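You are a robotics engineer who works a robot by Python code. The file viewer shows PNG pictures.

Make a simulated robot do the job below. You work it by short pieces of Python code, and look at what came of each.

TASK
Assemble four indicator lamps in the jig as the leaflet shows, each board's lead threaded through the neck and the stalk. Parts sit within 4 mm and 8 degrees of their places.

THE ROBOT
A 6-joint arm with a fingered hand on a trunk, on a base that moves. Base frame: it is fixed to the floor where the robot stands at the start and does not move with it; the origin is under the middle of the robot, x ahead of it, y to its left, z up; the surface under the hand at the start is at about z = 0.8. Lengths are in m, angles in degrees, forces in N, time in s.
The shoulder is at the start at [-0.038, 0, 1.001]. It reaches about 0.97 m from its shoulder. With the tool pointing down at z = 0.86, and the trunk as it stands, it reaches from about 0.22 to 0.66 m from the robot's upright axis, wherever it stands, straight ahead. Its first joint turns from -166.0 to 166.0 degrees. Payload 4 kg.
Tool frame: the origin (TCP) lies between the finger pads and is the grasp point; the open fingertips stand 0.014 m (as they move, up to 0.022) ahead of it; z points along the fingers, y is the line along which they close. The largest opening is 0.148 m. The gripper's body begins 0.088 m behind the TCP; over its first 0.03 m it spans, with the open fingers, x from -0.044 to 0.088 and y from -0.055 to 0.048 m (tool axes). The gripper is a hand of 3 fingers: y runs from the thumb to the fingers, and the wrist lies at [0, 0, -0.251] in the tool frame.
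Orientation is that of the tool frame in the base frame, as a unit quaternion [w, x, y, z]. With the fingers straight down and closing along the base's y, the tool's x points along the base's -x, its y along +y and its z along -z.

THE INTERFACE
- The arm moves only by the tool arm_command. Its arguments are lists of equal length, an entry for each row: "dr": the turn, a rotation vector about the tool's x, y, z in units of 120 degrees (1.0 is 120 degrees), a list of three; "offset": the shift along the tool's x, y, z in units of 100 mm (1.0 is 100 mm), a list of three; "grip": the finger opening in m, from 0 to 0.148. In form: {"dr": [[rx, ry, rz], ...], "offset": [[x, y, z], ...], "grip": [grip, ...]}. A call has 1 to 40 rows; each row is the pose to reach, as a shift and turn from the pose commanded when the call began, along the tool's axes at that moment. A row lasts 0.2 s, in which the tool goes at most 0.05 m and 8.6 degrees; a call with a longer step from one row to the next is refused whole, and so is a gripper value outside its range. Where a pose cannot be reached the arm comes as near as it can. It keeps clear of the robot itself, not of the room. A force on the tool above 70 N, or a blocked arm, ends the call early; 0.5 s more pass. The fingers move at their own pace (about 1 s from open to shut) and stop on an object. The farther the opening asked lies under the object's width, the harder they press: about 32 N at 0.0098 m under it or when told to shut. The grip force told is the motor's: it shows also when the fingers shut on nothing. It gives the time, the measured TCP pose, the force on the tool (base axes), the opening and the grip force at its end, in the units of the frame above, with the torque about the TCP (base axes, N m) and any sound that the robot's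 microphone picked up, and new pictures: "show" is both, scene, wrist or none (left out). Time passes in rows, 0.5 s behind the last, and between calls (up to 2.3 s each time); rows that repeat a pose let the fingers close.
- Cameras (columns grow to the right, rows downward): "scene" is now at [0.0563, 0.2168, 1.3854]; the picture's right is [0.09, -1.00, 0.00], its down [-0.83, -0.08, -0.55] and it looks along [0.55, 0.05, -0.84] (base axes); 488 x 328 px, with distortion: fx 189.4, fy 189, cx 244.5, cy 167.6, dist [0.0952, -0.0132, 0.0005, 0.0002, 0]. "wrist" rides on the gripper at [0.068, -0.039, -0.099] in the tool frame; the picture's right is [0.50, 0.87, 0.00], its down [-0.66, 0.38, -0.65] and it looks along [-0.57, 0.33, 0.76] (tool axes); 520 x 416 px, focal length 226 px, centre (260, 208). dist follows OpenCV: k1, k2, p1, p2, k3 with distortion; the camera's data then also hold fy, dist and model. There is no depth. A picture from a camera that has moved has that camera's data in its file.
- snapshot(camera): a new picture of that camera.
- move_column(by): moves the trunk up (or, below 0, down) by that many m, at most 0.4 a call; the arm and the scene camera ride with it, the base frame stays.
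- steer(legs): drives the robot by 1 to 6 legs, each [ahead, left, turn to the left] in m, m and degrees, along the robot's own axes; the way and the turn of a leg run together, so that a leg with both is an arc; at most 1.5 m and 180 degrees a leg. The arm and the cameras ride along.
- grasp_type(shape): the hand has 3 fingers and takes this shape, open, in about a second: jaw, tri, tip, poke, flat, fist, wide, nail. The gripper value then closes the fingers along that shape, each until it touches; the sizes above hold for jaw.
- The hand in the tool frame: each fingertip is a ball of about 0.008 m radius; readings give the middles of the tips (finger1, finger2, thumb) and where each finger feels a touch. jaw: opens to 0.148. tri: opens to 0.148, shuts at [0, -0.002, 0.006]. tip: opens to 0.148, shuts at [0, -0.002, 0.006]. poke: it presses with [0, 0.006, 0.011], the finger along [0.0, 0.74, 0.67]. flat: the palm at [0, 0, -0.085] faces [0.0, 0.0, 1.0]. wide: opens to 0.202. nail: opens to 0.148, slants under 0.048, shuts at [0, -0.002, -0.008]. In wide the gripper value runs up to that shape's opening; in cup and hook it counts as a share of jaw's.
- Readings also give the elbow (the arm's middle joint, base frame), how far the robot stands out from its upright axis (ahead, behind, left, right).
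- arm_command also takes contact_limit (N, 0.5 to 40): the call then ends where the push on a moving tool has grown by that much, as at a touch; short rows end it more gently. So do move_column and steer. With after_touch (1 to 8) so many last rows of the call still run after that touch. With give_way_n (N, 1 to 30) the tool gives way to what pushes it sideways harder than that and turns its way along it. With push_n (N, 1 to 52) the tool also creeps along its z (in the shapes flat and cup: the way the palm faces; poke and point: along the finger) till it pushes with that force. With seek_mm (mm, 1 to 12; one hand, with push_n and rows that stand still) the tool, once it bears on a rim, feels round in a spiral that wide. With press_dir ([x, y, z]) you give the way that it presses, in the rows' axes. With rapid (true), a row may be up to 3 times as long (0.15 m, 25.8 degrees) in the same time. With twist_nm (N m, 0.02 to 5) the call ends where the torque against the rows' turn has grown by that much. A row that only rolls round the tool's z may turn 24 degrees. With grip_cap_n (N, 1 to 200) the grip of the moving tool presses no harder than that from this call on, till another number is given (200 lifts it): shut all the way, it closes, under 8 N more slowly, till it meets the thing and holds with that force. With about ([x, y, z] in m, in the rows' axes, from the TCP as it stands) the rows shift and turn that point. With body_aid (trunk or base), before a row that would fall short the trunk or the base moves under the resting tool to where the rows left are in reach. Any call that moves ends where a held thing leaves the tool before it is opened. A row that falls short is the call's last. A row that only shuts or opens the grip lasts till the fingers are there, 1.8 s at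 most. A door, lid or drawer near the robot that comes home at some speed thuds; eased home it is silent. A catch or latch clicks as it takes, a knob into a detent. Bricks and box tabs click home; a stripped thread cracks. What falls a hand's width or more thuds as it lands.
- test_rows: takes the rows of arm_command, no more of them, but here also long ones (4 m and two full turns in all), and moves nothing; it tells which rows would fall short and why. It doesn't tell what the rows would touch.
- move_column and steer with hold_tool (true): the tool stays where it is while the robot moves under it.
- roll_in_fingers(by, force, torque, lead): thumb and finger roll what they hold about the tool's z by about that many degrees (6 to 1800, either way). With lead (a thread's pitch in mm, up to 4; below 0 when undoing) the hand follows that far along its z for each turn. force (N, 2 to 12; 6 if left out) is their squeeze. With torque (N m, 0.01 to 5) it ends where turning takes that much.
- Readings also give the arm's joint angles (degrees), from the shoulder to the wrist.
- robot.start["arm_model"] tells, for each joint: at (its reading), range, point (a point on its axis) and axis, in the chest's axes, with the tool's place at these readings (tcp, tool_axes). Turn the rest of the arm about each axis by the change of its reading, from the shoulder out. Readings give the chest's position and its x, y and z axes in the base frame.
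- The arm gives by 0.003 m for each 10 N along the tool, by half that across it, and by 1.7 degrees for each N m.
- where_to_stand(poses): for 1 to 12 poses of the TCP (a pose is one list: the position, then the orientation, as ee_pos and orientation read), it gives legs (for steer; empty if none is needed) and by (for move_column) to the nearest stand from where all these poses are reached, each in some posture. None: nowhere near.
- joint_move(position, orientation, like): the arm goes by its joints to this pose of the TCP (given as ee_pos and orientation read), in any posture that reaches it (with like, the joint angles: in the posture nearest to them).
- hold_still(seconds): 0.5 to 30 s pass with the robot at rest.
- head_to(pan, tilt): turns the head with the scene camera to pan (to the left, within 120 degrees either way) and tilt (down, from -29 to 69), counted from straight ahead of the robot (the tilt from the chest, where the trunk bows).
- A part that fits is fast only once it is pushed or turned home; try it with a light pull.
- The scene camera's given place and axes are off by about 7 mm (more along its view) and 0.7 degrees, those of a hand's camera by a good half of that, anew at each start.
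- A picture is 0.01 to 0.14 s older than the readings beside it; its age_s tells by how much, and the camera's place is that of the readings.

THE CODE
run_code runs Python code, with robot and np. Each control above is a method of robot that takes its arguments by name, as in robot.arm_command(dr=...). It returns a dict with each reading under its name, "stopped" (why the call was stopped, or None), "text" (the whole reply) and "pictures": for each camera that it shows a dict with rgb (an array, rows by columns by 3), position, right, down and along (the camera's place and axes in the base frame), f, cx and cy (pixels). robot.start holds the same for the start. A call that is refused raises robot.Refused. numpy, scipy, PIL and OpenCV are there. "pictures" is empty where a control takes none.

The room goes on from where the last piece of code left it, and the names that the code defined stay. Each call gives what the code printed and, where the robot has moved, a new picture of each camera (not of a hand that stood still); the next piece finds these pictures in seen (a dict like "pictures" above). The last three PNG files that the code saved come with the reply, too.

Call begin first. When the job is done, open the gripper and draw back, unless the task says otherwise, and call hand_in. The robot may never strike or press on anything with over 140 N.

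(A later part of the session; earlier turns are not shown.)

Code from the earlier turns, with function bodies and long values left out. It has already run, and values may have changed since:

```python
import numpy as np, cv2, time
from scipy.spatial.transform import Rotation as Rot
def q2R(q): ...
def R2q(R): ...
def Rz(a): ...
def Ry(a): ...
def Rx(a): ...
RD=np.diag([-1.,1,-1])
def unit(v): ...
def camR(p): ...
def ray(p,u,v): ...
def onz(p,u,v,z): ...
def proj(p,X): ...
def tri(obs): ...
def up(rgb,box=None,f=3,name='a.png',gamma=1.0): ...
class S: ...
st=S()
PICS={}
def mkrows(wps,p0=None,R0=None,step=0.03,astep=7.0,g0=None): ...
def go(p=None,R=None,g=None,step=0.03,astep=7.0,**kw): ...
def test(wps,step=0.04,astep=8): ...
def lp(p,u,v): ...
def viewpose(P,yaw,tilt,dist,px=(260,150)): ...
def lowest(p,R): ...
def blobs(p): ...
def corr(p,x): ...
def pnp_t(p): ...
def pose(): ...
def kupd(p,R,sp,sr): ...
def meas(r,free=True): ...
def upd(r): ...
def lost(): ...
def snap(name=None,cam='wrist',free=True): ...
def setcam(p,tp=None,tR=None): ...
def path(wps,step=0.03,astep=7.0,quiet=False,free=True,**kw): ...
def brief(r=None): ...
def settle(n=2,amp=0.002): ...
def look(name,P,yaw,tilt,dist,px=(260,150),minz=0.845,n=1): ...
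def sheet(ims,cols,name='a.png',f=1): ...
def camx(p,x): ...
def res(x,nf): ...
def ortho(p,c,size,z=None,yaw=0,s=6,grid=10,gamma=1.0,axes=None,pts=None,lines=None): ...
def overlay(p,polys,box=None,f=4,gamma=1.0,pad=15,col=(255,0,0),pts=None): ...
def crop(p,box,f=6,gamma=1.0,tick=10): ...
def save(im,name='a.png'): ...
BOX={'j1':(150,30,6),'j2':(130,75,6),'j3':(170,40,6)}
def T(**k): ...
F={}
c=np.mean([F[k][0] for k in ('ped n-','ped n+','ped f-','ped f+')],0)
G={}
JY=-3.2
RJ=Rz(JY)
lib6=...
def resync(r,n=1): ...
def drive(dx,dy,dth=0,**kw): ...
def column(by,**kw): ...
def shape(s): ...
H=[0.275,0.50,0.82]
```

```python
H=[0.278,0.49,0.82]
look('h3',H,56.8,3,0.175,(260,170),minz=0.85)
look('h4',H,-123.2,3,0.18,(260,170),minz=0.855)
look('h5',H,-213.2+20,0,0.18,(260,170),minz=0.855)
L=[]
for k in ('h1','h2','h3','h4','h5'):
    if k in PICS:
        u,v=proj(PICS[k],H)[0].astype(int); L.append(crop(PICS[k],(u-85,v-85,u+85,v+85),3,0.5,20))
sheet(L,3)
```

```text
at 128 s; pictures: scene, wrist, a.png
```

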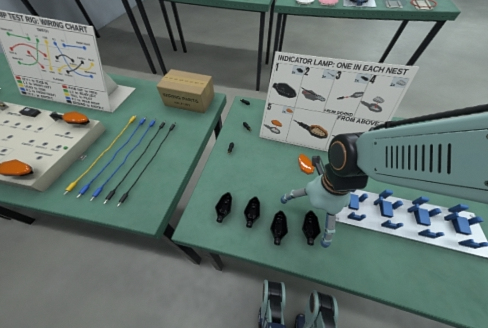

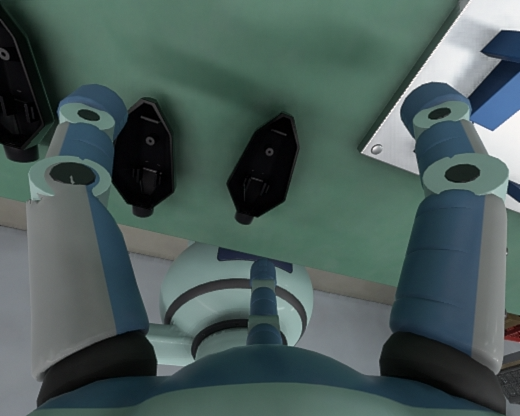

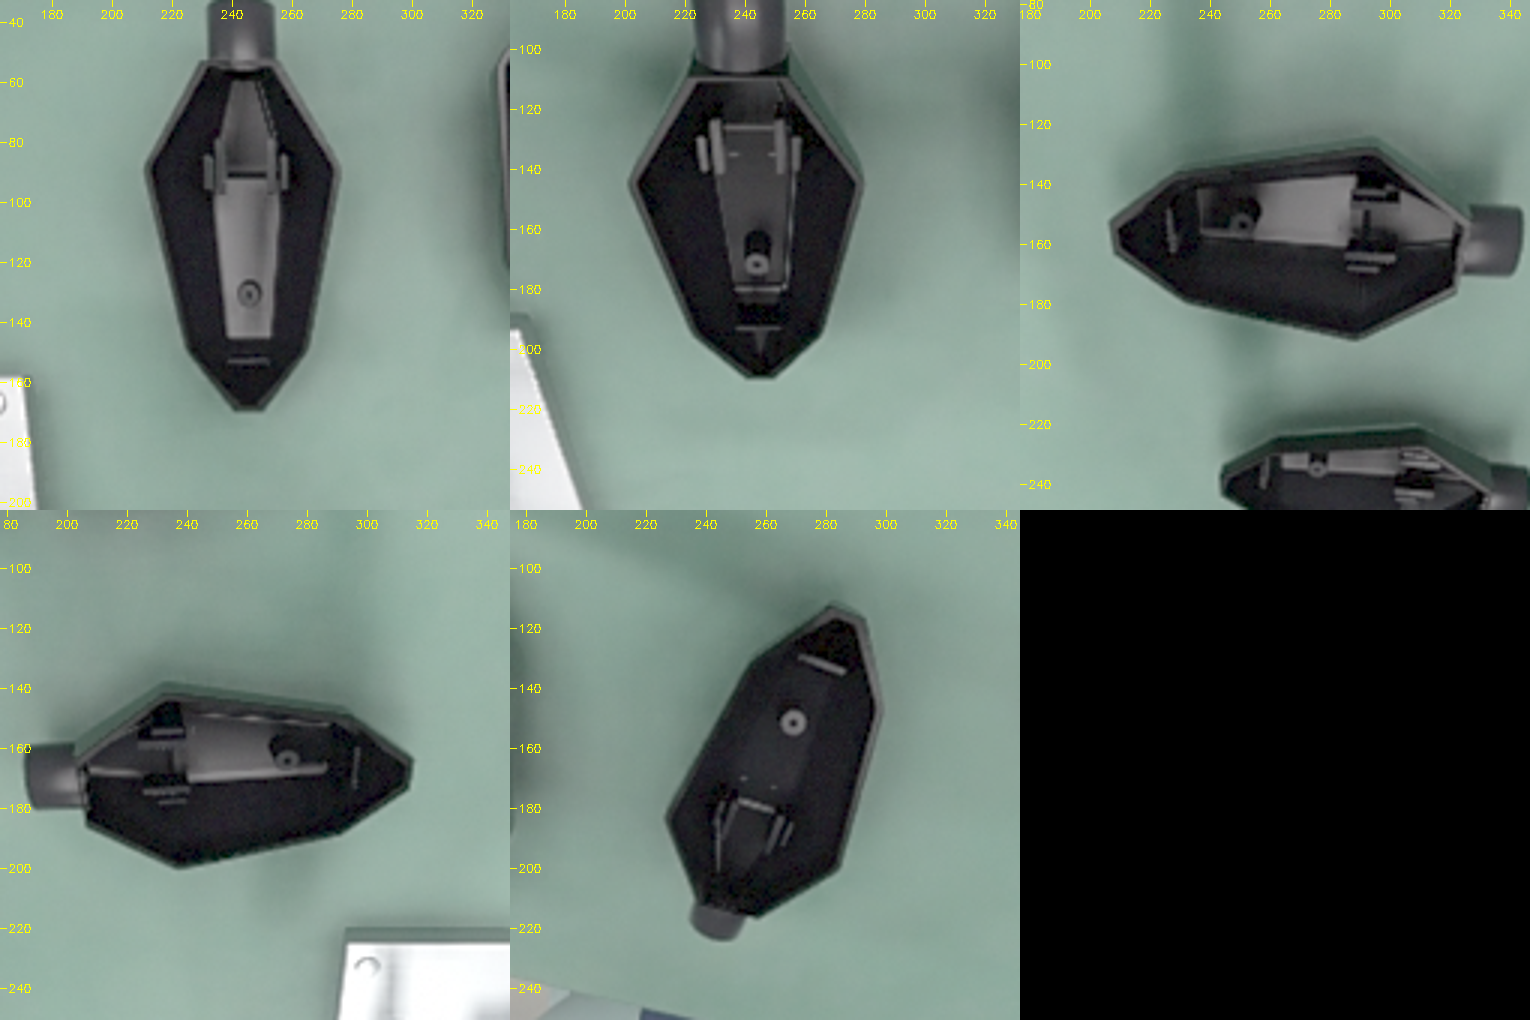

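```python
BOX.update({'h1':(200,20,8),'h2':(190,60,8),'h3':(200,110,8),'h4':(180,125,8),'h5':(210,100,8)})
sheet([crop(PICS['h1'],(200,20,290,180),8,0.45),crop(PICS['h2'],(190,60,290,220),8,0.45)],2,'a.png')
sheet([crop(PICS['h3'],(200,110,355,200),8,0.45),crop(PICS['h4'],(180,125,325,210),8,0.45)],1,'b.png')
save(crop(PICS['h5'],(210,100,310,235),8,0.45),'c.png')
```

```text
at 128 s; pictures: a.png, b.png, c.png
```

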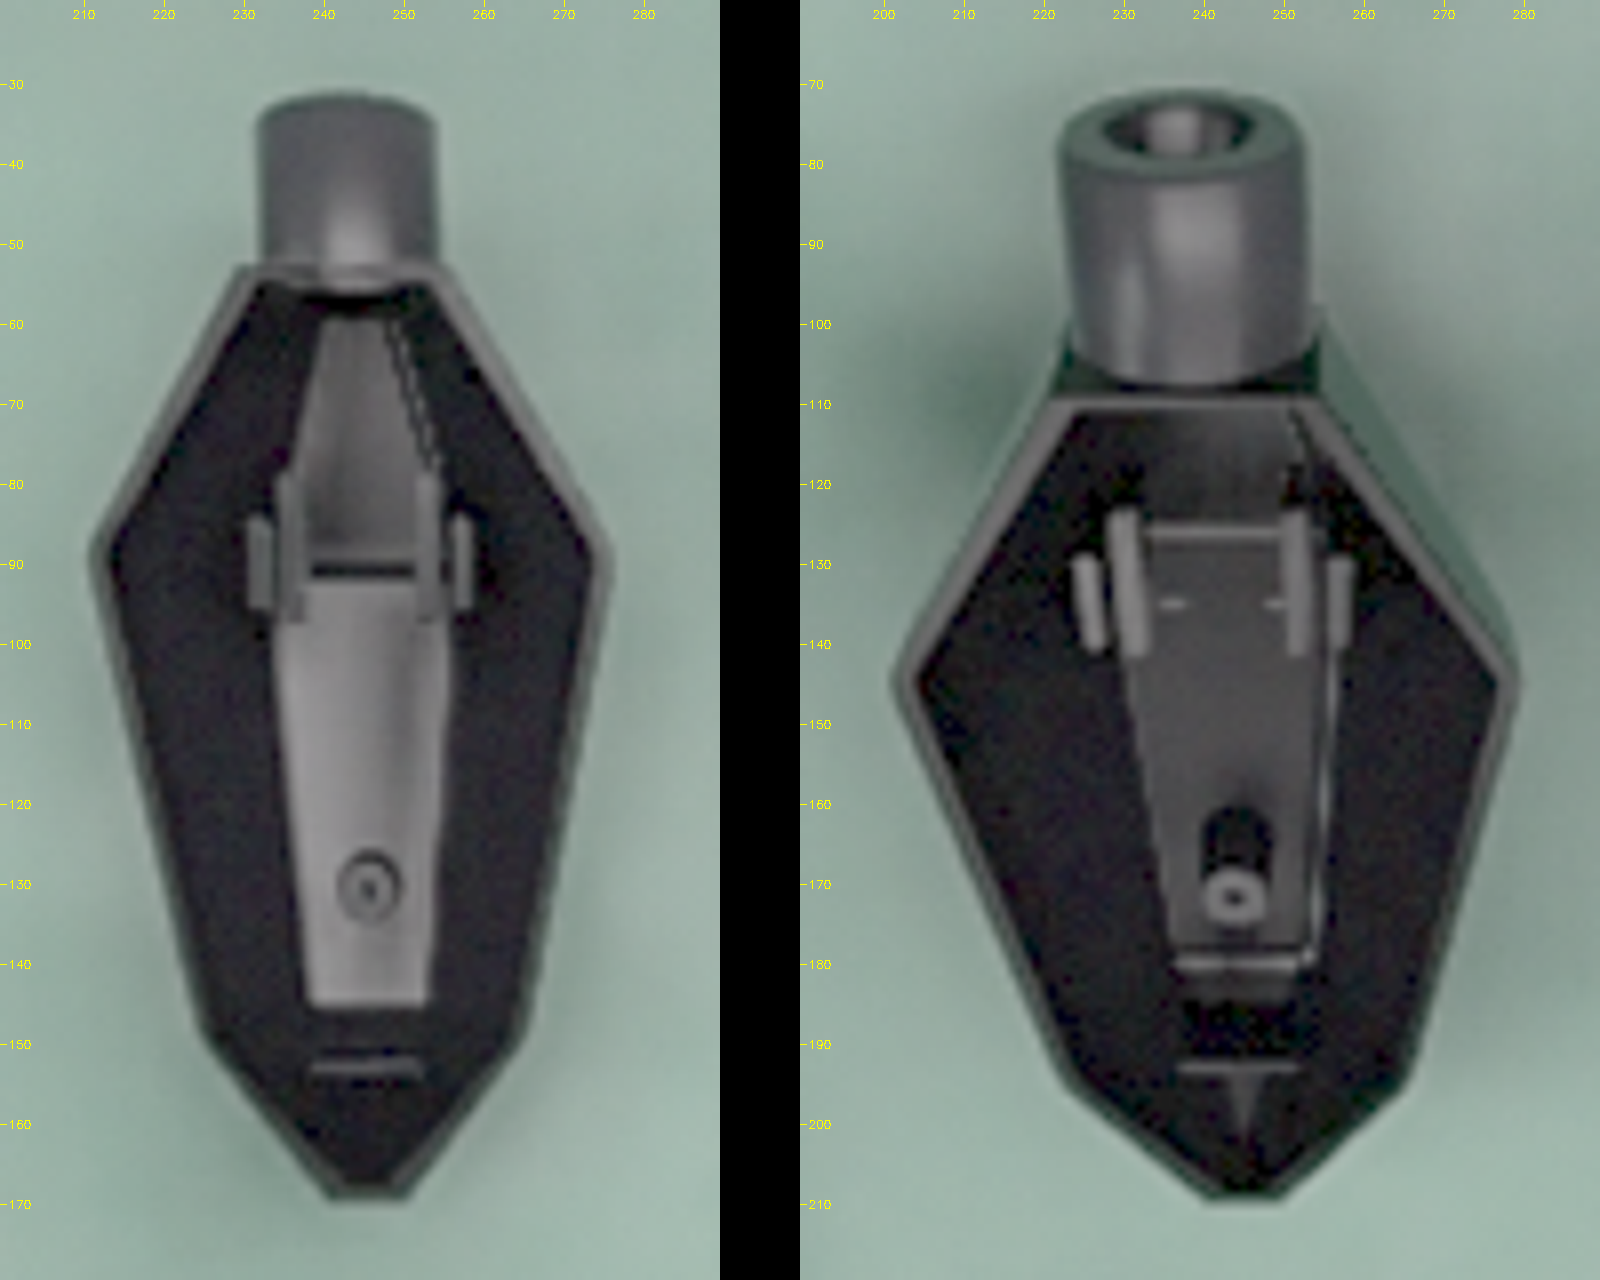

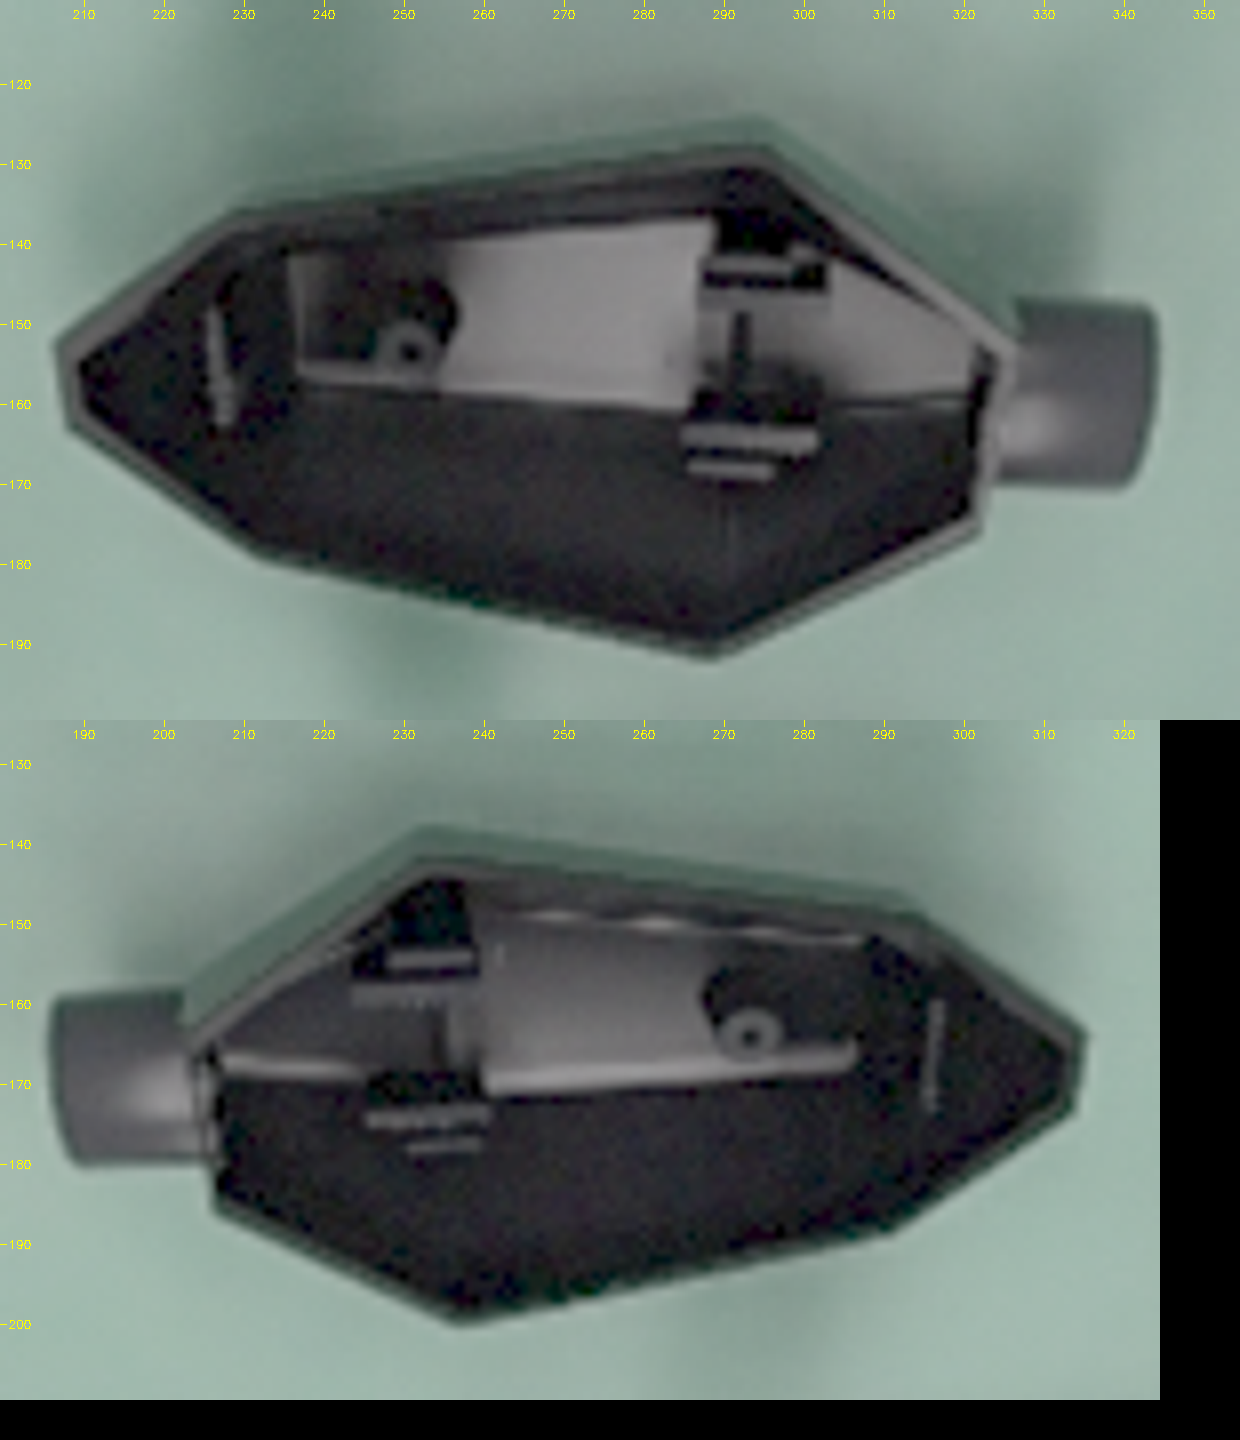

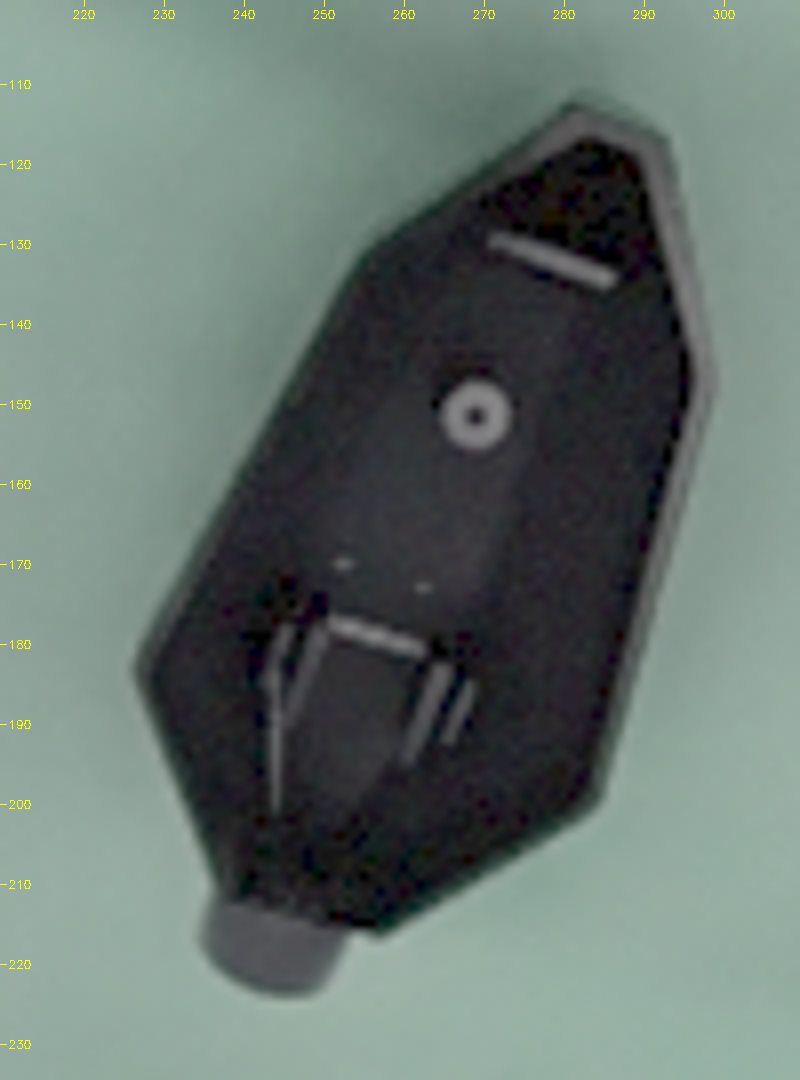

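```python
K={}
K['ne-']=T(h1=(238,266),h2=(253,398),h3=(1018,350),h4=(214,492),h5=(382,937))
K['ne+']=T(h1=(445,264),h2=(521,396),h3=(982,535),h4=(190,325))
K['w-']=T(h1=(88,558),h2=(90,682),h3=(765,143),h4=(458,608),h5=(602,800))
K['w+']=T(h1=(614,555),h2=(723,680),h3=(712,660),h4=(420,137),h5=(133,670))
K['s-']=T(h1=(202,1035),h2=(265,1082),h3=(232,210),h4=(892,511),h5=(718,385))
K['s+']=T(h1=(528,1035),h2=(612,1082),h3=(260,558),h4=(918,192),h5=(365,252))
K['t-']=T(h1=(328,1199),h2=(405,1203),h3=(54,345),h4=(1074,390),h5=(668,140))
K['t+']=T(h1=(408,1199),h2=(485,1203),h3=(67,428),h4=(1087,314),h5=(578,103))
K['boss']=T(h1=(369,888),h2=(434,898),h3=(410,352),h4=(751,317),h5=(476,415))
K['rib-']=T(h1=(310,1069),h2=(378,1068),h3=(213,307),h4=(929,392),h5=(615,281))
K['rib+']=T(h1=(422,1066),h2=(497,1067),h3=(226,428),h4=(937,280),h5=(488,239))
K['rail-n']=T(h1=(288,472),h2=(322,510),h3=(829,300),h4=(366,400),h5=(408,765))
K['rail-f']=T(h1=(292,622),h2=(334,657),h3=(698,298),h4=(492,392),h5=(443,663))
K['g-n']=T(h1=(258,515),h2=(284,555),h3=(793,269),h4=(407,428),h5=(448,745))
K['g-f']=T(h1=(260,608),h2=(296,652),h3=(703,267),h4=(482,422),h5=(470,682))
K['g+n']=T(h1=(463,514),h2=(541,556),h3=(775,472),h4=(388,240))
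K['g+f']=T(h1=(464,608),h2=(539,650),h3=(687,467),h4=(473,238))
K['ramp']=T(h1=(362,555),h2=(412,531),h5=(375,636))
K['neck']=T(h1=(346,128),h2=(378,133),h3=(1140,397),h4=(68,362))
K['floor far']=T(h1=(370,1005),h2=(440,955),h3=(295,315),h4=(860,283))
K['ramp top']=T(h1=(356,320),h3=(970,368),h4=(220,322))
rim=np.array([K[k][0] for k in ('ne-','ne+','w-','w+','s-','s+','t-','t+')])
n=np.linalg.svd(rim-rim.mean(0))[2][2]; n*=np.sign(n[2])
ex=(rim[6]+rim[7]-rim[0]-rim[1]); ex=unit(ex-n*(ex@n)); Rh=np.array([ex,np.cross(n,ex),n]).T; oh=(rim[2]+rim[3])/2
print(oh,Rot.from_matrix(Rh).as_euler('ZYX',degrees=True))
for k,(X,e) in K.items(): print(k,X,((X-oh)@Rh*1000).round(1),np.abs(e).max())
```

```text
[0.2566 0.4873 0.8247] [-3.1397  7.7326  0.0462]
ne- [0.2332 0.4794 0.8284] [-23.2  -9.2   0.5] 0.4
ne+ [0.2343 0.4979 0.8285] [-23.2   9.4   0.6] 0.7
w- [0.2553 0.4619 0.8246] [  0.1 -25.4  -0.1] 0.8
w+ [0.2579 0.5126 0.8249] [-0.1 25.4  0.1] 1.0
s- [0.3005 0.4676 0.8188] [ 45.3 -17.2   0.2] 0.7
s+ [0.3025 0.5022 0.8185] [45.4 17.4 -0.1] 1.0
t- [0.3188 0.4797 0.8169] [63.1 -4.2  0.6] 0.4
t+ [0.3194 0.4882 0.8168] [63.1  4.4  0.5] 0.5
boss [0.2865 0.4858 0.8092] [ 31.7   0.1 -11.4] 0.5
rib- [0.3046 0.4784 0.8127] [49.6 -6.3 -5.4] 0.4
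rib+ [0.305  0.4907 0.8128] [49.3  6.1 -5.4] 0.3
rail-n [0.2466 0.4807 0.8139] [ -8.   -7.1 -12. ] 0.7
rail-f [0.2596 0.4802 0.8126] [  5.   -6.9 -11.6] 0.6
g-n [0.2503 0.4773 0.8139] [ -4.2 -10.3 -11.5] 0.8
g-f [0.2586 0.4771 0.8133] [  4.1 -10.1 -11. ] 0.8
g+n [0.2513 0.4983 0.8139] [ -4.4  10.7 -11.5] 0.4
g+f [0.2597 0.4978 0.8131] [  4.1  10.6 -11.2] 0.6
ramp [0.253  0.4869 0.8018] [ -0.4  -0.5 -23.2] 1.5
neck [0.219  0.4894 0.8192] [-36.6   0.  -10.6] 0.8
floor far [0.2985 0.4848 0.801 ] [ 44.8  -0.2 -17.9] 0.3
ramp top [0.2326 0.4891 0.8115] [-22.1   0.5 -16.4] 0.5
at 128 s; pictures: none, as the robot has not moved
```

```python
for nm,vw,px in (('w-','h3',(760,117)),('w+','h4',(428,105)),('s-','h3',(240,187)),('s+','h4',(905,172))):
    b=BOX[vw]; uv=np.array([b[0]+px[0]/8-0.5,b[1]+px[1]/8-0.5])
    hs=np.arange(0,15,0.1); e=[np.linalg.norm(proj(PICS[vw],K[nm][0]-Rh[:,2]*h*1e-3)[0]-uv) for h in hs]; print(nm,hs[np.argmin(e)],min(e))
go([0.36,0.52,0.98],Rz(-33.2)@RD,quiet=True)
L=[]
for sh in ('jaw','tip','nail'):
    shape(sh)
    for g in (0.1,0.06,0.045,0.033,0.015,0.0):
        r=go(g=g,quiet=True); print(sh,g,r['width'],r['gripper_force'],r['fingertips'])
        if g in (0.06,0.033,0.0): L.append(snap(f'{sh}{g}')['rgb'])
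sheet(L,3)
```

```text
w- 6.9 0.5122707016173262
w+ 7.4 0.346506994689659
s- 5.800000000000001 1.2003568866487402
s+ 6.0 0.7382268190994025
t 134.4 est [0.3595 0.5199 0.9794] ee [0.3594, 0.5197, 0.9794] F [-0.5, -0.9, 0.0] w 0.1478 gf 0.0 stop: None
   tips [[0.0707, 0.041, 0.0061], [-0.071, 0.041, 0.0059], [0.0001, -0.0824, 0.0056]]
jaw 0.1 0.0979 0.1 [[0.0498, 0.0286, 0.0061], [-0.0498, 0.0307, 0.006], [0.0, -0.0582, 0.0058]]
jaw 0.06 0.0577 0.0 [[0.032, 0.0179, 0.0061], [-0.0321, 0.0183, 0.0058], [0.0012, -0.0373, 0.0059]]
jaw 0.045 0.0457 0.0 [[0.0259, 0.0154, 0.006], [-0.0262, 0.015, 0.0063], [-0.0007, -0.0299, 0.0049]]
jaw 0.033 0.0307 0.0 [[0.0161, 0.009, 0.0042], [-0.0155, 0.0092, 0.0041], [-0.0002, -0.0209, 0.0046]]
jaw 0.015 0.016 0.0 [[0.0127, 0.0074, 0.005], [-0.0135, 0.0069, 0.0049], [-0.0002, -0.0154, 0.0055]]
jaw 0.0 0.0002 32.3 [[0.0053, 0.0031, 0.0059], [-0.0062, 0.004, 0.0057], [-0.0001, -0.0067, 0.0057]]
t 142.6 est [0.359  0.5199 0.9796] ee [0.3594, 0.5197, 0.9794] F [0.5, 0.7, -0.6] w 0.1383 gf 0.0 stop: None
   tips [[0.0642, 0.0369, 0.0091], [-0.0674, 0.0376, 0.0076], [0.0006, -0.0781, 0.0069]]
tip 0.1 0.0973 0.1 [[0.0495, 0.0289, 0.0064], [-0.0494, 0.0293, 0.0066], [0.0, -0.0575, 0.0061]]
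tip 0.06 0.0585 0.1 [[0.033, 0.0198, 0.0059], [-0.0323, 0.0174, 0.007], [-0.0011, -0.0381, 0.0066]]
tip 0.045 0.0454 0.0 [[0.0255, 0.0156, 0.0063], [-0.0271, 0.0145, 0.0061], [0.0007, -0.0311, 0.0059]]
tip 0.033 0.0314 0.0 [[0.0174, 0.0088, 0.0044], [-0.0158, 0.0087, 0.0039], [0.0001, -0.0213, 0.0051]]
tip 0.015 0.0154 0.1 [[0.0126, 0.0068, 0.0059], [-0.0129, 0.0069, 0.0057], [-0.0002, -0.0153, 0.0049]]
tip 0.0 0.0 32.4 [[0.0065, 0.0028, 0.0052], [-0.0049, 0.0028, 0.0064], [0.0002, -0.0058, 0.0062]]
t 151.2 est [0.359  0.5199 0.9796] ee [0.3594, 0.5197, 0.9794] F [0.4, 0.1, 0.9] w 0.1392 gf 0.0 stop: None
   tips [[0.0626, 0.0376, 0.0092], [-0.0645, 0.037, 0.0092], [0.0001, -0.078, 0.0079]]
nail 0.1 0.0989 0.2 [[0.048, 0.0277, 0.006], [-0.0479, 0.0278, 0.006], [0.0002, -0.0578, 0.0064]]
nail 0.06 0.0599 0.1 [[0.0303, 0.017, -0.0012], [-0.03, 0.0174, -0.0009], [-0.0003, -0.0364, -0.0013]]
nail 0.045 0.0426 0.0 [[0.026, 0.0148, -0.0079], [-0.0257, 0.0154, -0.0076], [-0.0003, -0.0302, -0.0076]]
nail 0.033 0.0324 0.0 [[0.0209, 0.0116, -0.009], [-0.021, 0.0126, -0.0079], [0.0001, -0.0258, -0.008]]
nail 0.015 0.0118 0.0 [[0.0078, 0.0037, -0.011], [-0.0086, 0.0042, -0.0114], [-0.0001, -0.0125, -0.0107]]
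nail 0.0 0.0 32.1 [[0.0052, 0.003, -0.008], [-0.0055, 0.0026, -0.009], [-0.0003, -0.0055, -0.0085]]
at 159 s; pictures: scene, wrist, a.png
```

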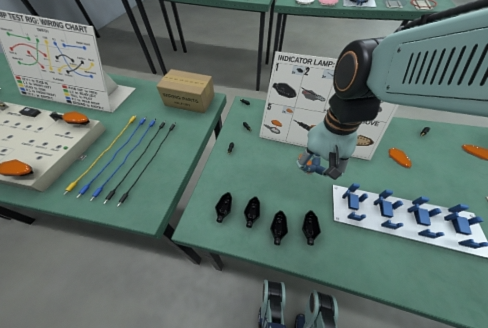

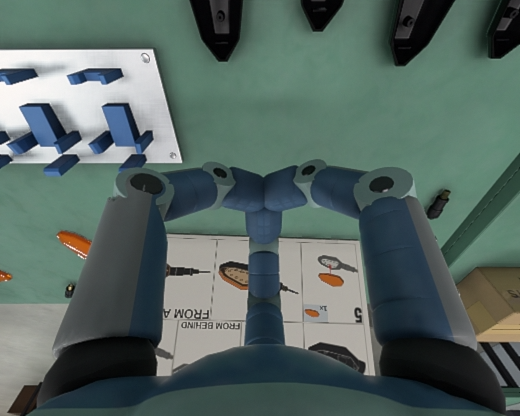

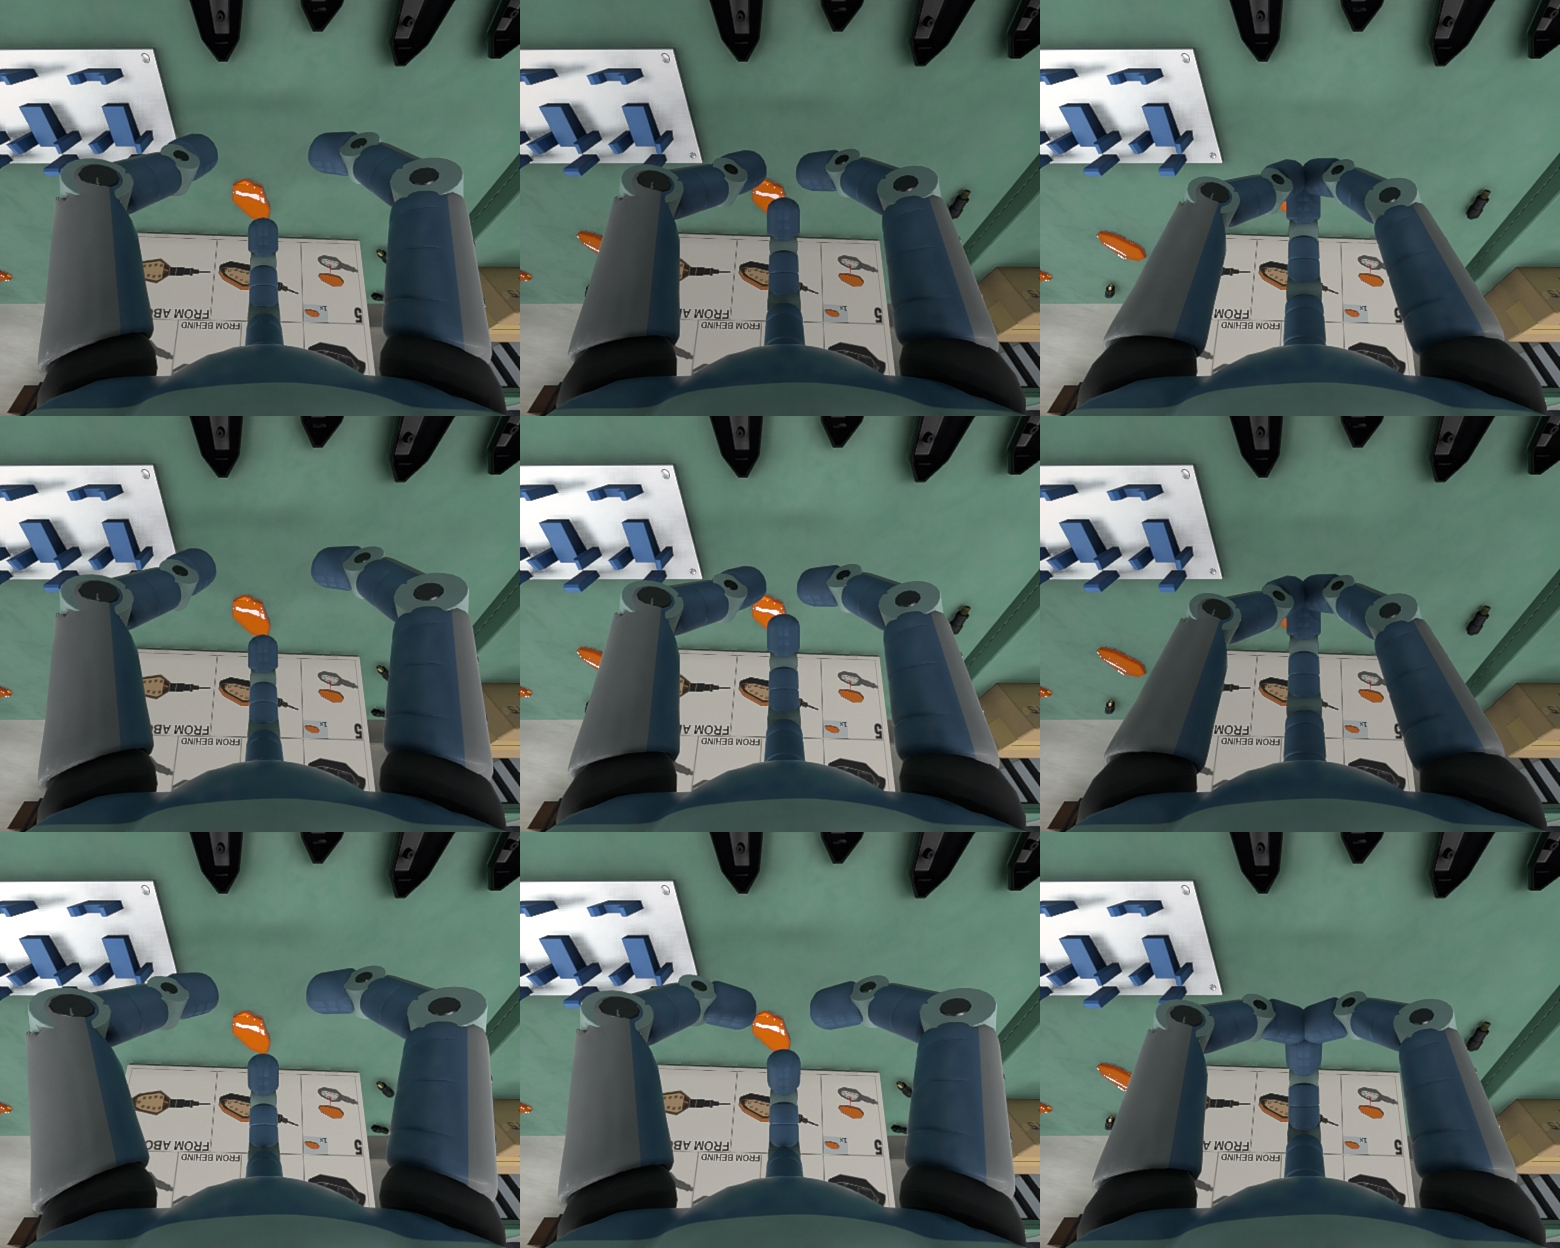

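```python
lib7=r'''
from scipy.optimize import least_squares
from scipy import ndimage as ndi
def mkT(p,R):
    T=np.eye(4);T[:3,:3]=R;T[:3,3]=p;return T
def ap(T,X): return np.atleast_2d(X)@T[:3,:3].T+T[:3,3]
inv=np.linalg.inv
def showT(T,lab=''):
    print(lab,'pos',(T[:3,3]*1000).round(1),'ypr',Rot.from_matrix(T[:3,:3]).as_euler('ZYX',degrees=True).round(2))
def symm(h,z=0):
    h=np.array(h,float); P=np.vstack([h*[1,-1],h[::-1]]); return np.c_[P,np.full(len(P),z)]*1e-3   # counter-clockwise from above
def closed(P): return np.vstack([P,P[:1]])
HRIM=symm([(-23.3,9.3),(0,25.4),(45.3,17.3),(63.1,4.3)])
def polysegs(P,skip=()):
    return [(P[i],P[(i+1)%len(P)]) for i in range(len(P)) if i not in skip]
def dT(x,free):
    v=np.zeros(6); v[list(free)]=x
    return v
def applyd(T,v,piv=None):
    """v: shift (mm) and turn (deg), world axes, about T's origin"""
    T2=T.copy(); T2[:3,:3]=Rot.from_rotvec(v[3:],degrees=True).as_matrix()@T[:3,:3]; T2[:3,3]=T[:3,3]+v[:3]*1e-3; return T2
def chan_gray(rgb): return np.sqrt(rgb.astype(np.float32).mean(2))*16
def fingermask(p):
    c=cv2.GaussianBlur(p['rgb'].astype(np.float32),(0,0),1.0); r,g,b=c[...,0],c[...,1],c[...,2]
    m=(b-r>0.28*b)&(b>g*1.08)&(b>35)
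    return ndi.binary_dilation(ndi.binary_opening(m,iterations=1),iterations=2)
def fit_edges(pics,segs,T0,free=(0,1,5),chan=chan_gray,pol=1,search=(6,4,2.5,2),ds=0.0015,thr=4,mask=None,prior=None,verbose=True,pts=None):
    """segs: model segments, counter-clockwise seen from the model's +z. pol=+1: brighter outside"""
    S_=[];D_=[]
    for a,b in segs:
        n=max(2,int(np.linalg.norm(b-a)/ds))
        for t in (np.arange(n)+0.5)/n:
            if min(t,1-t)*np.linalg.norm(b-a)>0.001: S_.append(a+(b-a)*t); D_.append(unit(b-a))
    S_=np.array(S_);D_=np.array(D_);N_=np.cross(D_,[0,0,1.])
    G=[cv2.GaussianBlur(chan(p['rgb']).astype(np.float32),(0,0),0.6) for p in pics]
    M=[mask(p) if mask else None for p in pics]
    v=np.zeros(len(free))
    for sr in search:
        T=applyd(T0,dT(v,free)); data=[]
        for p,g,m in zip(pics,G,M):
            u=proj(p,ap(T,S_)); t=proj(p,ap(T,S_+D_*1e-4))-u; t/=np.linalg.norm(t,axis=1)[:,None]; n=np.c_[t[:,1],-t[:,0]]
            o=proj(p,ap(T,S_+N_*1e-4))-u; n*=np.sign((o*n).sum(1))[:,None]
            ss=np.arange(-sr-0.5,sr+0.51,0.125); Q=u[:,None]+ss[None,:,None]*n[:,None]
            val=ndi.map_coordinates(g,[Q[...,1],Q[...,0]],order=3,mode='nearest'); gr=(val[:,8:]-val[:,:-8]); gr=gr*pol if pol else np.abs(gr); sc=ss[4:-4]
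            j=gr.argmax(1); ok=(gr.max(1)>thr)&(j>0)&(j<len(sc)-1)&(u[:,0]>2)&(u[:,1]>2)&(u[:,0]<g.shape[1]-3)&(u[:,1]<g.shape[0]-3)
            e=u+sc[j][:,None]*n
            if m is not None: ok&=~m[np.clip(e[:,1].round().astype(int),0,g.shape[0]-1),np.clip(e[:,0].round().astype(int),0,g.shape[1]-1)]
            data.append((p,S_[ok],e[ok],n[ok]))
        def f(x):
            T=applyd(T0,dT(x,free)); r=[((proj(p,ap(T,s))-e)*n).sum(1) for p,s,e,n in data if len(s)]
            if pts: r+=[(proj(p,ap(T,X))[0]-uv)*w for p,X,uv,w in pts]
            if prior is not None: r.append(x/np.array(prior))
            return np.concatenate(r)
        sol=least_squares(f,v,loss='cauchy',f_scale=max(0.4,sr/5)); v=sol.x
    T=applyd(T0,dT(v,free))
    if verbose: print('fit d',v.round(2),'n',len(sol.fun),'med',np.median(np.abs(sol.fun)).round(2),'inl',(np.abs(sol.fun)<0.7).mean().round(2))
    return T
def raydist(P,c,ang,rad=0.008):
    d=np.array([np.cos(np.radians(ang)),np.sin(np.radians(ang))]); lo,hi=0.0,0.12
    C=(P[:,:2]*1e4).astype(np.float32)
    for i in range(30):
        m=(lo+hi)/2; q=(c+d*m)*1e4
        if -cv2.pointPolygonTest(C,(float(q[0]),float(q[1])),True)*1e-4>rad: hi=m
        else: lo=m
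    return lo
def centric(P,psi,c0,rad=0.008):
    f=lambda c:np.diff([raydist(P,c*1e-3,a+psi,rad) for a in (30,150,270)])*1e3
    c=least_squares(f,np.array(c0,float),diff_step=1e-2).x*1e-3; r=raydist(P,c,270+psi,rad)
    return c,r,np.array([c+r*np.array([np.cos(np.radians(a+psi)),np.sin(np.radians(a+psi))]) for a in (30,150,270)])
'''
open('lib7.py','w').write(lib7); exec(lib7)
posts=[np.array([(32.2,20.7),(43.4,18.8),(43.4,26.3),(32.2,28.1)]),np.array([(32.2,-20.7),(43.4,-18.8),(43.4,-26.3),(32.2,-28.1)]),np.array([(63.5,-9),(72.5,-9),(72.5,9),(63.5,9)]),np.array([(-33,-16.6),(-25.5,-16.6),(-25.5,16.6),(-33,16.6)])]
for psi in range(-60,61,3):
    c_,r_,B_=centric(HRIM,psi,[20,5])
    cl=[min(-cv2.pointPolygonTest(q.astype(np.float32),(float(b[0]*1e3),float(b[1]*1e3)),True) for q in posts) for b in B_]
    print(psi,(c_*1e3).round(1),round(r_*1e3,1),(B_*1e3).round(0).tolist(),np.round(cl,1))
TH=mkT(oh,Rh); T1=fit_edges([PICS['h1']],polysegs(HRIM,(7,)),TH); showT(T1)
T1=fit_edges([PICS['h2']],polysegs(HRIM,(7,)),TH,free=range(6)); showT(T1)
```

```text
-60 [16.7 -6.2] 36.8 [[49.0, -25.0], [17.0, 31.0], [-15.0, -25.0]] [ 5.1 15.7 13.1]
-57 [18.2 -6.2] 36.9 [[51.0, -23.0], [16.0, 31.0], [-13.0, -26.0]] [ 7.7 16.1 16. ]
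-54 [19.6 -6.2] 37.1 [[53.0, -21.0], [16.0, 31.0], [-10.0, -28.0]] [10.1 16.7 18.9]
-51 [21.  -6.1] 37.4 [[56.0, -19.0], [15.0, 31.0], [-8.0, -30.0]] [12.5 17.2 21.8]
-48 [22.5 -6. ] 37.7 [[58.0, -18.0], [15.0, 31.0], [-6.0, -31.0]] [10.1 17.8 24.7]
-45 [24.1 -5.9] 38.2 [[61.0, -16.0], [14.0, 31.0], [-3.0, -33.0]] [ 7.2 18.2 27.9]
-42 [28.2 -5.1] 37.5 [[65.0, -13.0], [17.0, 31.0], [3.0, -33.0]] [ 3.9 15.8 29.5]
-39 [34.  -3.7] 35.8 [[69.0, -9.0], [21.0, 30.0], [12.0, -31.0]] [ 0.3 11.1 20.9]
-36 [36.  -2.4] 35.1 [[71.0, -6.0], [22.0, 30.0], [15.0, -31.0]] [-1.6 10.5 17. ]
-33 [36.3 -1.2] 34.9 [[71.0, -3.0], [20.0, 30.0], [17.0, -30.0]] [-1.4 11.9 15.1]
-30 [36.3  0. ] 34.8 [[71.0, 0.0], [19.0, 30.0], [19.0, -30.0]] [-1.4 13.5 13.5]
-27 [36.3  1.2] 34.9 [[71.0, 3.0], [17.0, 30.0], [20.0, -30.0]] [-1.4 15.1 11.9]
-24 [36.   2.4] 35.1 [[71.0, 6.0], [15.0, 31.0], [22.0, -30.0]] [-1.6 17.  10.5]
-21 [34.   3.7] 35.8 [[69.0, 9.0], [12.0, 31.0], [21.0, -30.0]] [ 0.3 20.9 11.1]
-18 [28.2  5.1] 37.5 [[65.0, 13.0], [3.0, 33.0], [17.0, -31.0]] [ 3.9 29.5 15.8]
-15 [24.1  5.9] 38.2 [[61.0, 16.0], [-3.0, 33.0], [14.0, -31.0]] [ 7.2 27.9 18.2]
-12 [22.5  6. ] 37.7 [[58.0, 18.0], [-6.0, 31.0], [15.0, -31.0]] [10.1 24.7 17.8]
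-9 [21.   6.1] 37.4 [[56.0, 19.0], [-8.0, 30.0], [15.0, -31.0]] [12.5 21.8 17.2]
-6 [19.6  6.2] 37.1 [[53.0, 21.0], [-10.0, 28.0], [16.0, -31.0]] [10.1 18.9 16.7]
-3 [18.2  6.2] 36.9 [[51.0, 23.0], [-13.0, 26.0], [16.0, -31.0]] [ 7.7 16.  16.1]
0 [16.7  6.2] 36.8 [[49.0, 25.0], [-15.0, 25.0], [17.0, -31.0]] [ 5.1 13.1 15.7]
3 [13.9  5.7] 36.5 [[44.0, 26.0], [-19.0, 22.0], [16.0, -31.0]] [ 1.1  8.9 16.6]
6 [10.9  5.1] 36.2 [[40.0, 26.0], [-22.0, 20.0], [15.0, -31.0]] [-0.5  4.6 17.8]
9 [7.9 4.5] 36.0 [[36.0, 27.0], [-26.0, 17.0], [14.0, -31.0]] [-0.4  0.8 18.9]
12 [5.1 3.8] 35.9 [[32.0, 28.0], [-29.0, 15.0], [13.0, -31.0]] [ 0.4 -1.7 19.9]
15 [3.7 3.2] 35.6 [[29.0, 28.0], [-31.0, 12.0], [13.0, -31.0]] [ 3.3 -2.3 19.5]
18 [3.2 2.5] 35.3 [[27.0, 29.0], [-31.0, 10.0], [14.0, -31.0]] [ 5.4 -1.7 18.3]
21 [3.2 1.9] 34.9 [[25.0, 29.0], [-31.0, 7.0], [16.0, -31.0]] [ 7.1 -1.7 16.7]
24 [3.2 1.3] 34.7 [[24.0, 29.0], [-31.0, 5.0], [17.0, -30.0]] [ 8.7 -1.7 15.1]
27 [3.2 0.6] 34.5 [[22.0, 30.0], [-31.0, 2.0], [19.0, -30.0]] [10.3 -1.7 13.5]
30 [3.2 0. ] 34.5 [[20.0, 30.0], [-31.0, 0.0], [20.0, -30.0]] [11.9 -1.7 11.9]
33 [ 3.2 -0.6] 34.5 [[19.0, 30.0], [-31.0, -2.0], [22.0, -30.0]] [13.5 -1.7 10.3]
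36 [ 3.2 -1.3] 34.7 [[17.0, 30.0], [-31.0, -5.0], [24.0, -29.0]] [15.1 -1.7  8.7]
39 [ 3.2 -1.9] 34.9 [[16.0, 31.0], [-31.0, -7.0], [25.0, -29.0]] [16.7 -1.7  7.1]
42 [ 3.2 -2.5] 35.3 [[14.0, 31.0], [-31.0, -10.0], [27.0, -29.0]] [18.3 -1.7  5.4]
45 [ 3.7 -3.2] 35.6 [[13.0, 31.0], [-31.0, -12.0], [29.0, -28.0]] [19.5 -2.3  3.3]
48 [ 5.1 -3.8] 35.9 [[13.0, 31.0], [-29.0, -15.0], [32.0, -28.0]] [19.9 -1.7  0.4]
51 [ 7.9 -4.5] 36.0 [[14.0, 31.0], [-26.0, -17.0], [36.0, -27.0]] [18.9  0.8 -0.4]
54 [10.9 -5.1] 36.2 [[15.0, 31.0], [-22.0, -20.0], [40.0, -26.0]] [17.8  4.6 -0.5]
57 [13.9 -5.7] 36.5 [[16.0, 31.0], [-19.0, -22.0], [44.0, -26.0]] [16.6  8.9  1.1]
60 [16.7 -6.2] 36.8 [[17.0, 31.0], [-15.0, -25.0], [49.0, -25.0]] [15.7 13.1  5.1]
fit d [0.12 0.21 0.09] n 86 med 0.09 inl 1.0
 pos [256.7 487.5 824.7] ypr [-3.05  7.73  0.05]
fit d [ 3.28 -0.16 -1.39 -0.55  1.45 -0.17] n 115 med 0.12 inl 0.98
 pos [259.9 487.1 823.3] ypr [-3.4   9.15 -0.59]
at 159 s; pictures: none, as the robot has not moved
```

```python
shape('jaw')
GH=mkT([0.021,0.0061,0.0025],Rz(-9)@RD)   # tool in housing frame
def curT(): return mkT(*pose())
def goT(T,g=None,**k): return go(T[:3,3],T[:3,:3],g,**k)
def sh(T,d): T=T.copy(); T[:3,3]=T[:3,3]+d; return T
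Tg=TH@GH; showT(Tg)
goT(sh(Tg,Rh[:,2]*0.045),0.074); snap(); settle(1)
a=snap('p1')
T1=fit_edges([a],polysegs(HRIM,(7,)),TH,mask=fingermask); showT(T1)
save(overlay(a,[ap(T1,closed(HRIM))],(130,40,390,280),4,0.6))
print(st.r['fingertips'])
```

```text
t 159.9 est [0.359  0.5199 0.9796] ee [0.3594, 0.5197, 0.9794] F [-0.3, -0.1, -0.2] w 0.1406 gf 0.1 stop: None
   tips [[0.0642, 0.0375, 0.0075], [-0.064, 0.0376, 0.0083], [0.0, -0.0778, 0.0061]]
 pos [278.  492.2 824.4] ypr [ 167.78   -7.64 -178.83]
t 161.5 est [0.2853 0.4921 0.8687] ee [0.2859, 0.4923, 0.8686] F [-0.7, -1.2, 0.0] w 0.0751 gf 3.6 stop: None
fit d [-0.08  0.44  0.7 ] n 97 med 0.19 inl 0.81
 pos [256.5 487.7 824.7] ypr [-2.44  7.73  0.05]
[[0.0391, 0.022, 0.0059], [-0.0387, 0.0212, 0.0064], [-0.0001, -0.045, 0.0058]]
at 163 s; pictures: scene, wrist, a.png
```

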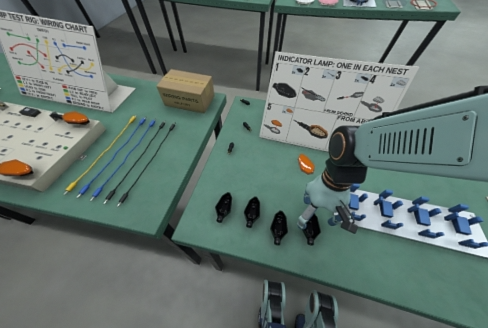

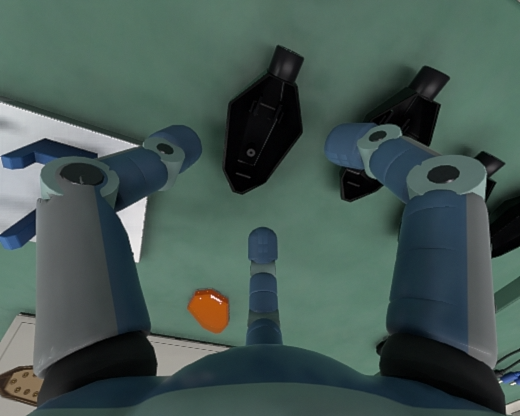

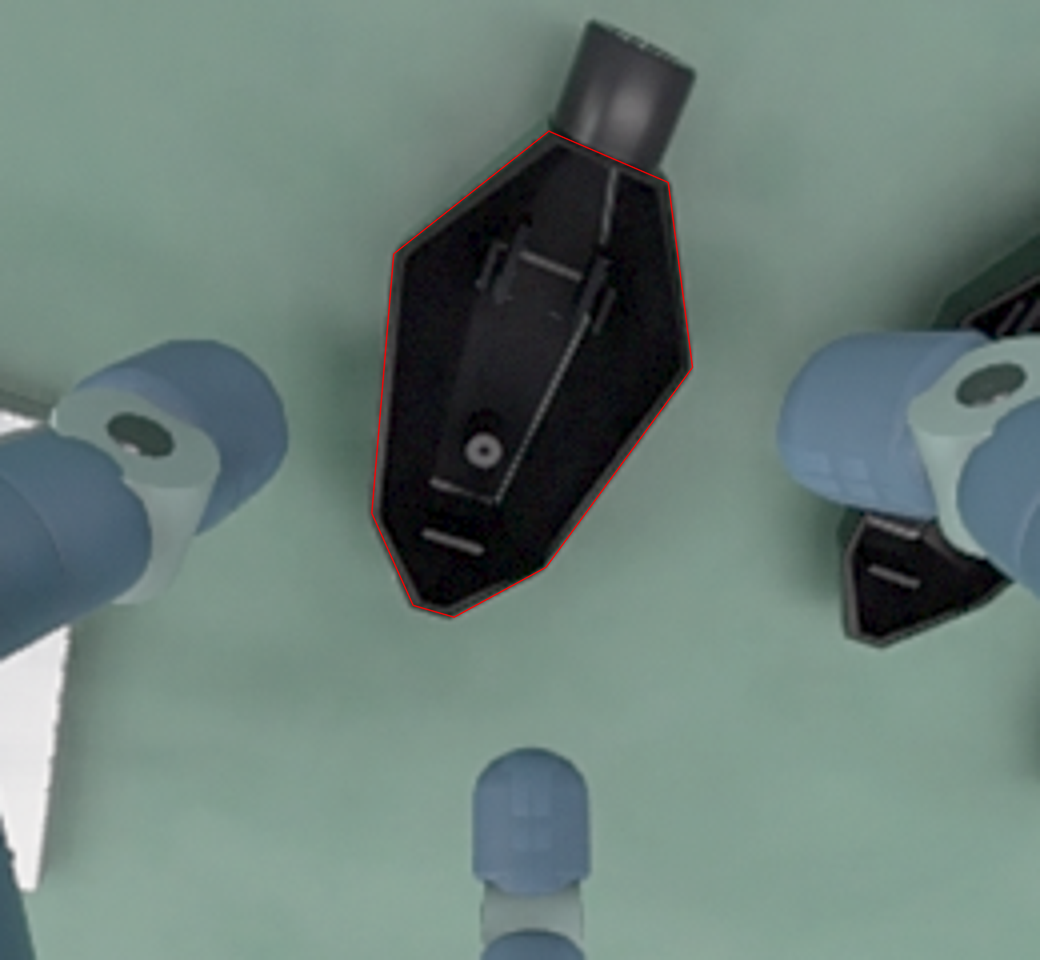

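```python
goT(Tg,step=0.01,contact_limit=5)
a=snap('p2')
r=go(g=0.0,grip_cap_n=8); print(r['fingertips'])
b=snap('p3')
sheet([overlay(a,[ap(TH,closed(HRIM))],(130,60,390,280),3,0.6),overlay(b,[ap(TH,closed(HRIM))],(130,60,390,280),3,0.6)],2)
```

```text
t 164.8 est [0.278  0.4922 0.8245] ee [0.278, 0.492, 0.825] F [0.4, 0.1, 0.9] w 0.0739 gf 0.0 stop: None
t 166.4 est [0.2776 0.4924 0.8244] ee [0.2781, 0.492, 0.825] F [-0.2, 0.5, 0.1] w 0.0559 gf 8.0 stop: None
   > mean force: [0.06, 0.12, 0.12]
   > touch: [[0.0265, 0.0148, 0.0048], [-0.0285, 0.0135, 0.0046], [0.0019, -0.0281, 0.0044]]
[[0.0309, 0.0188, 0.0045], [-0.0309, 0.0186, 0.0049], [0.0002, -0.0331, 0.0048]]
at 166 s; pictures: scene, wrist, a.png
```

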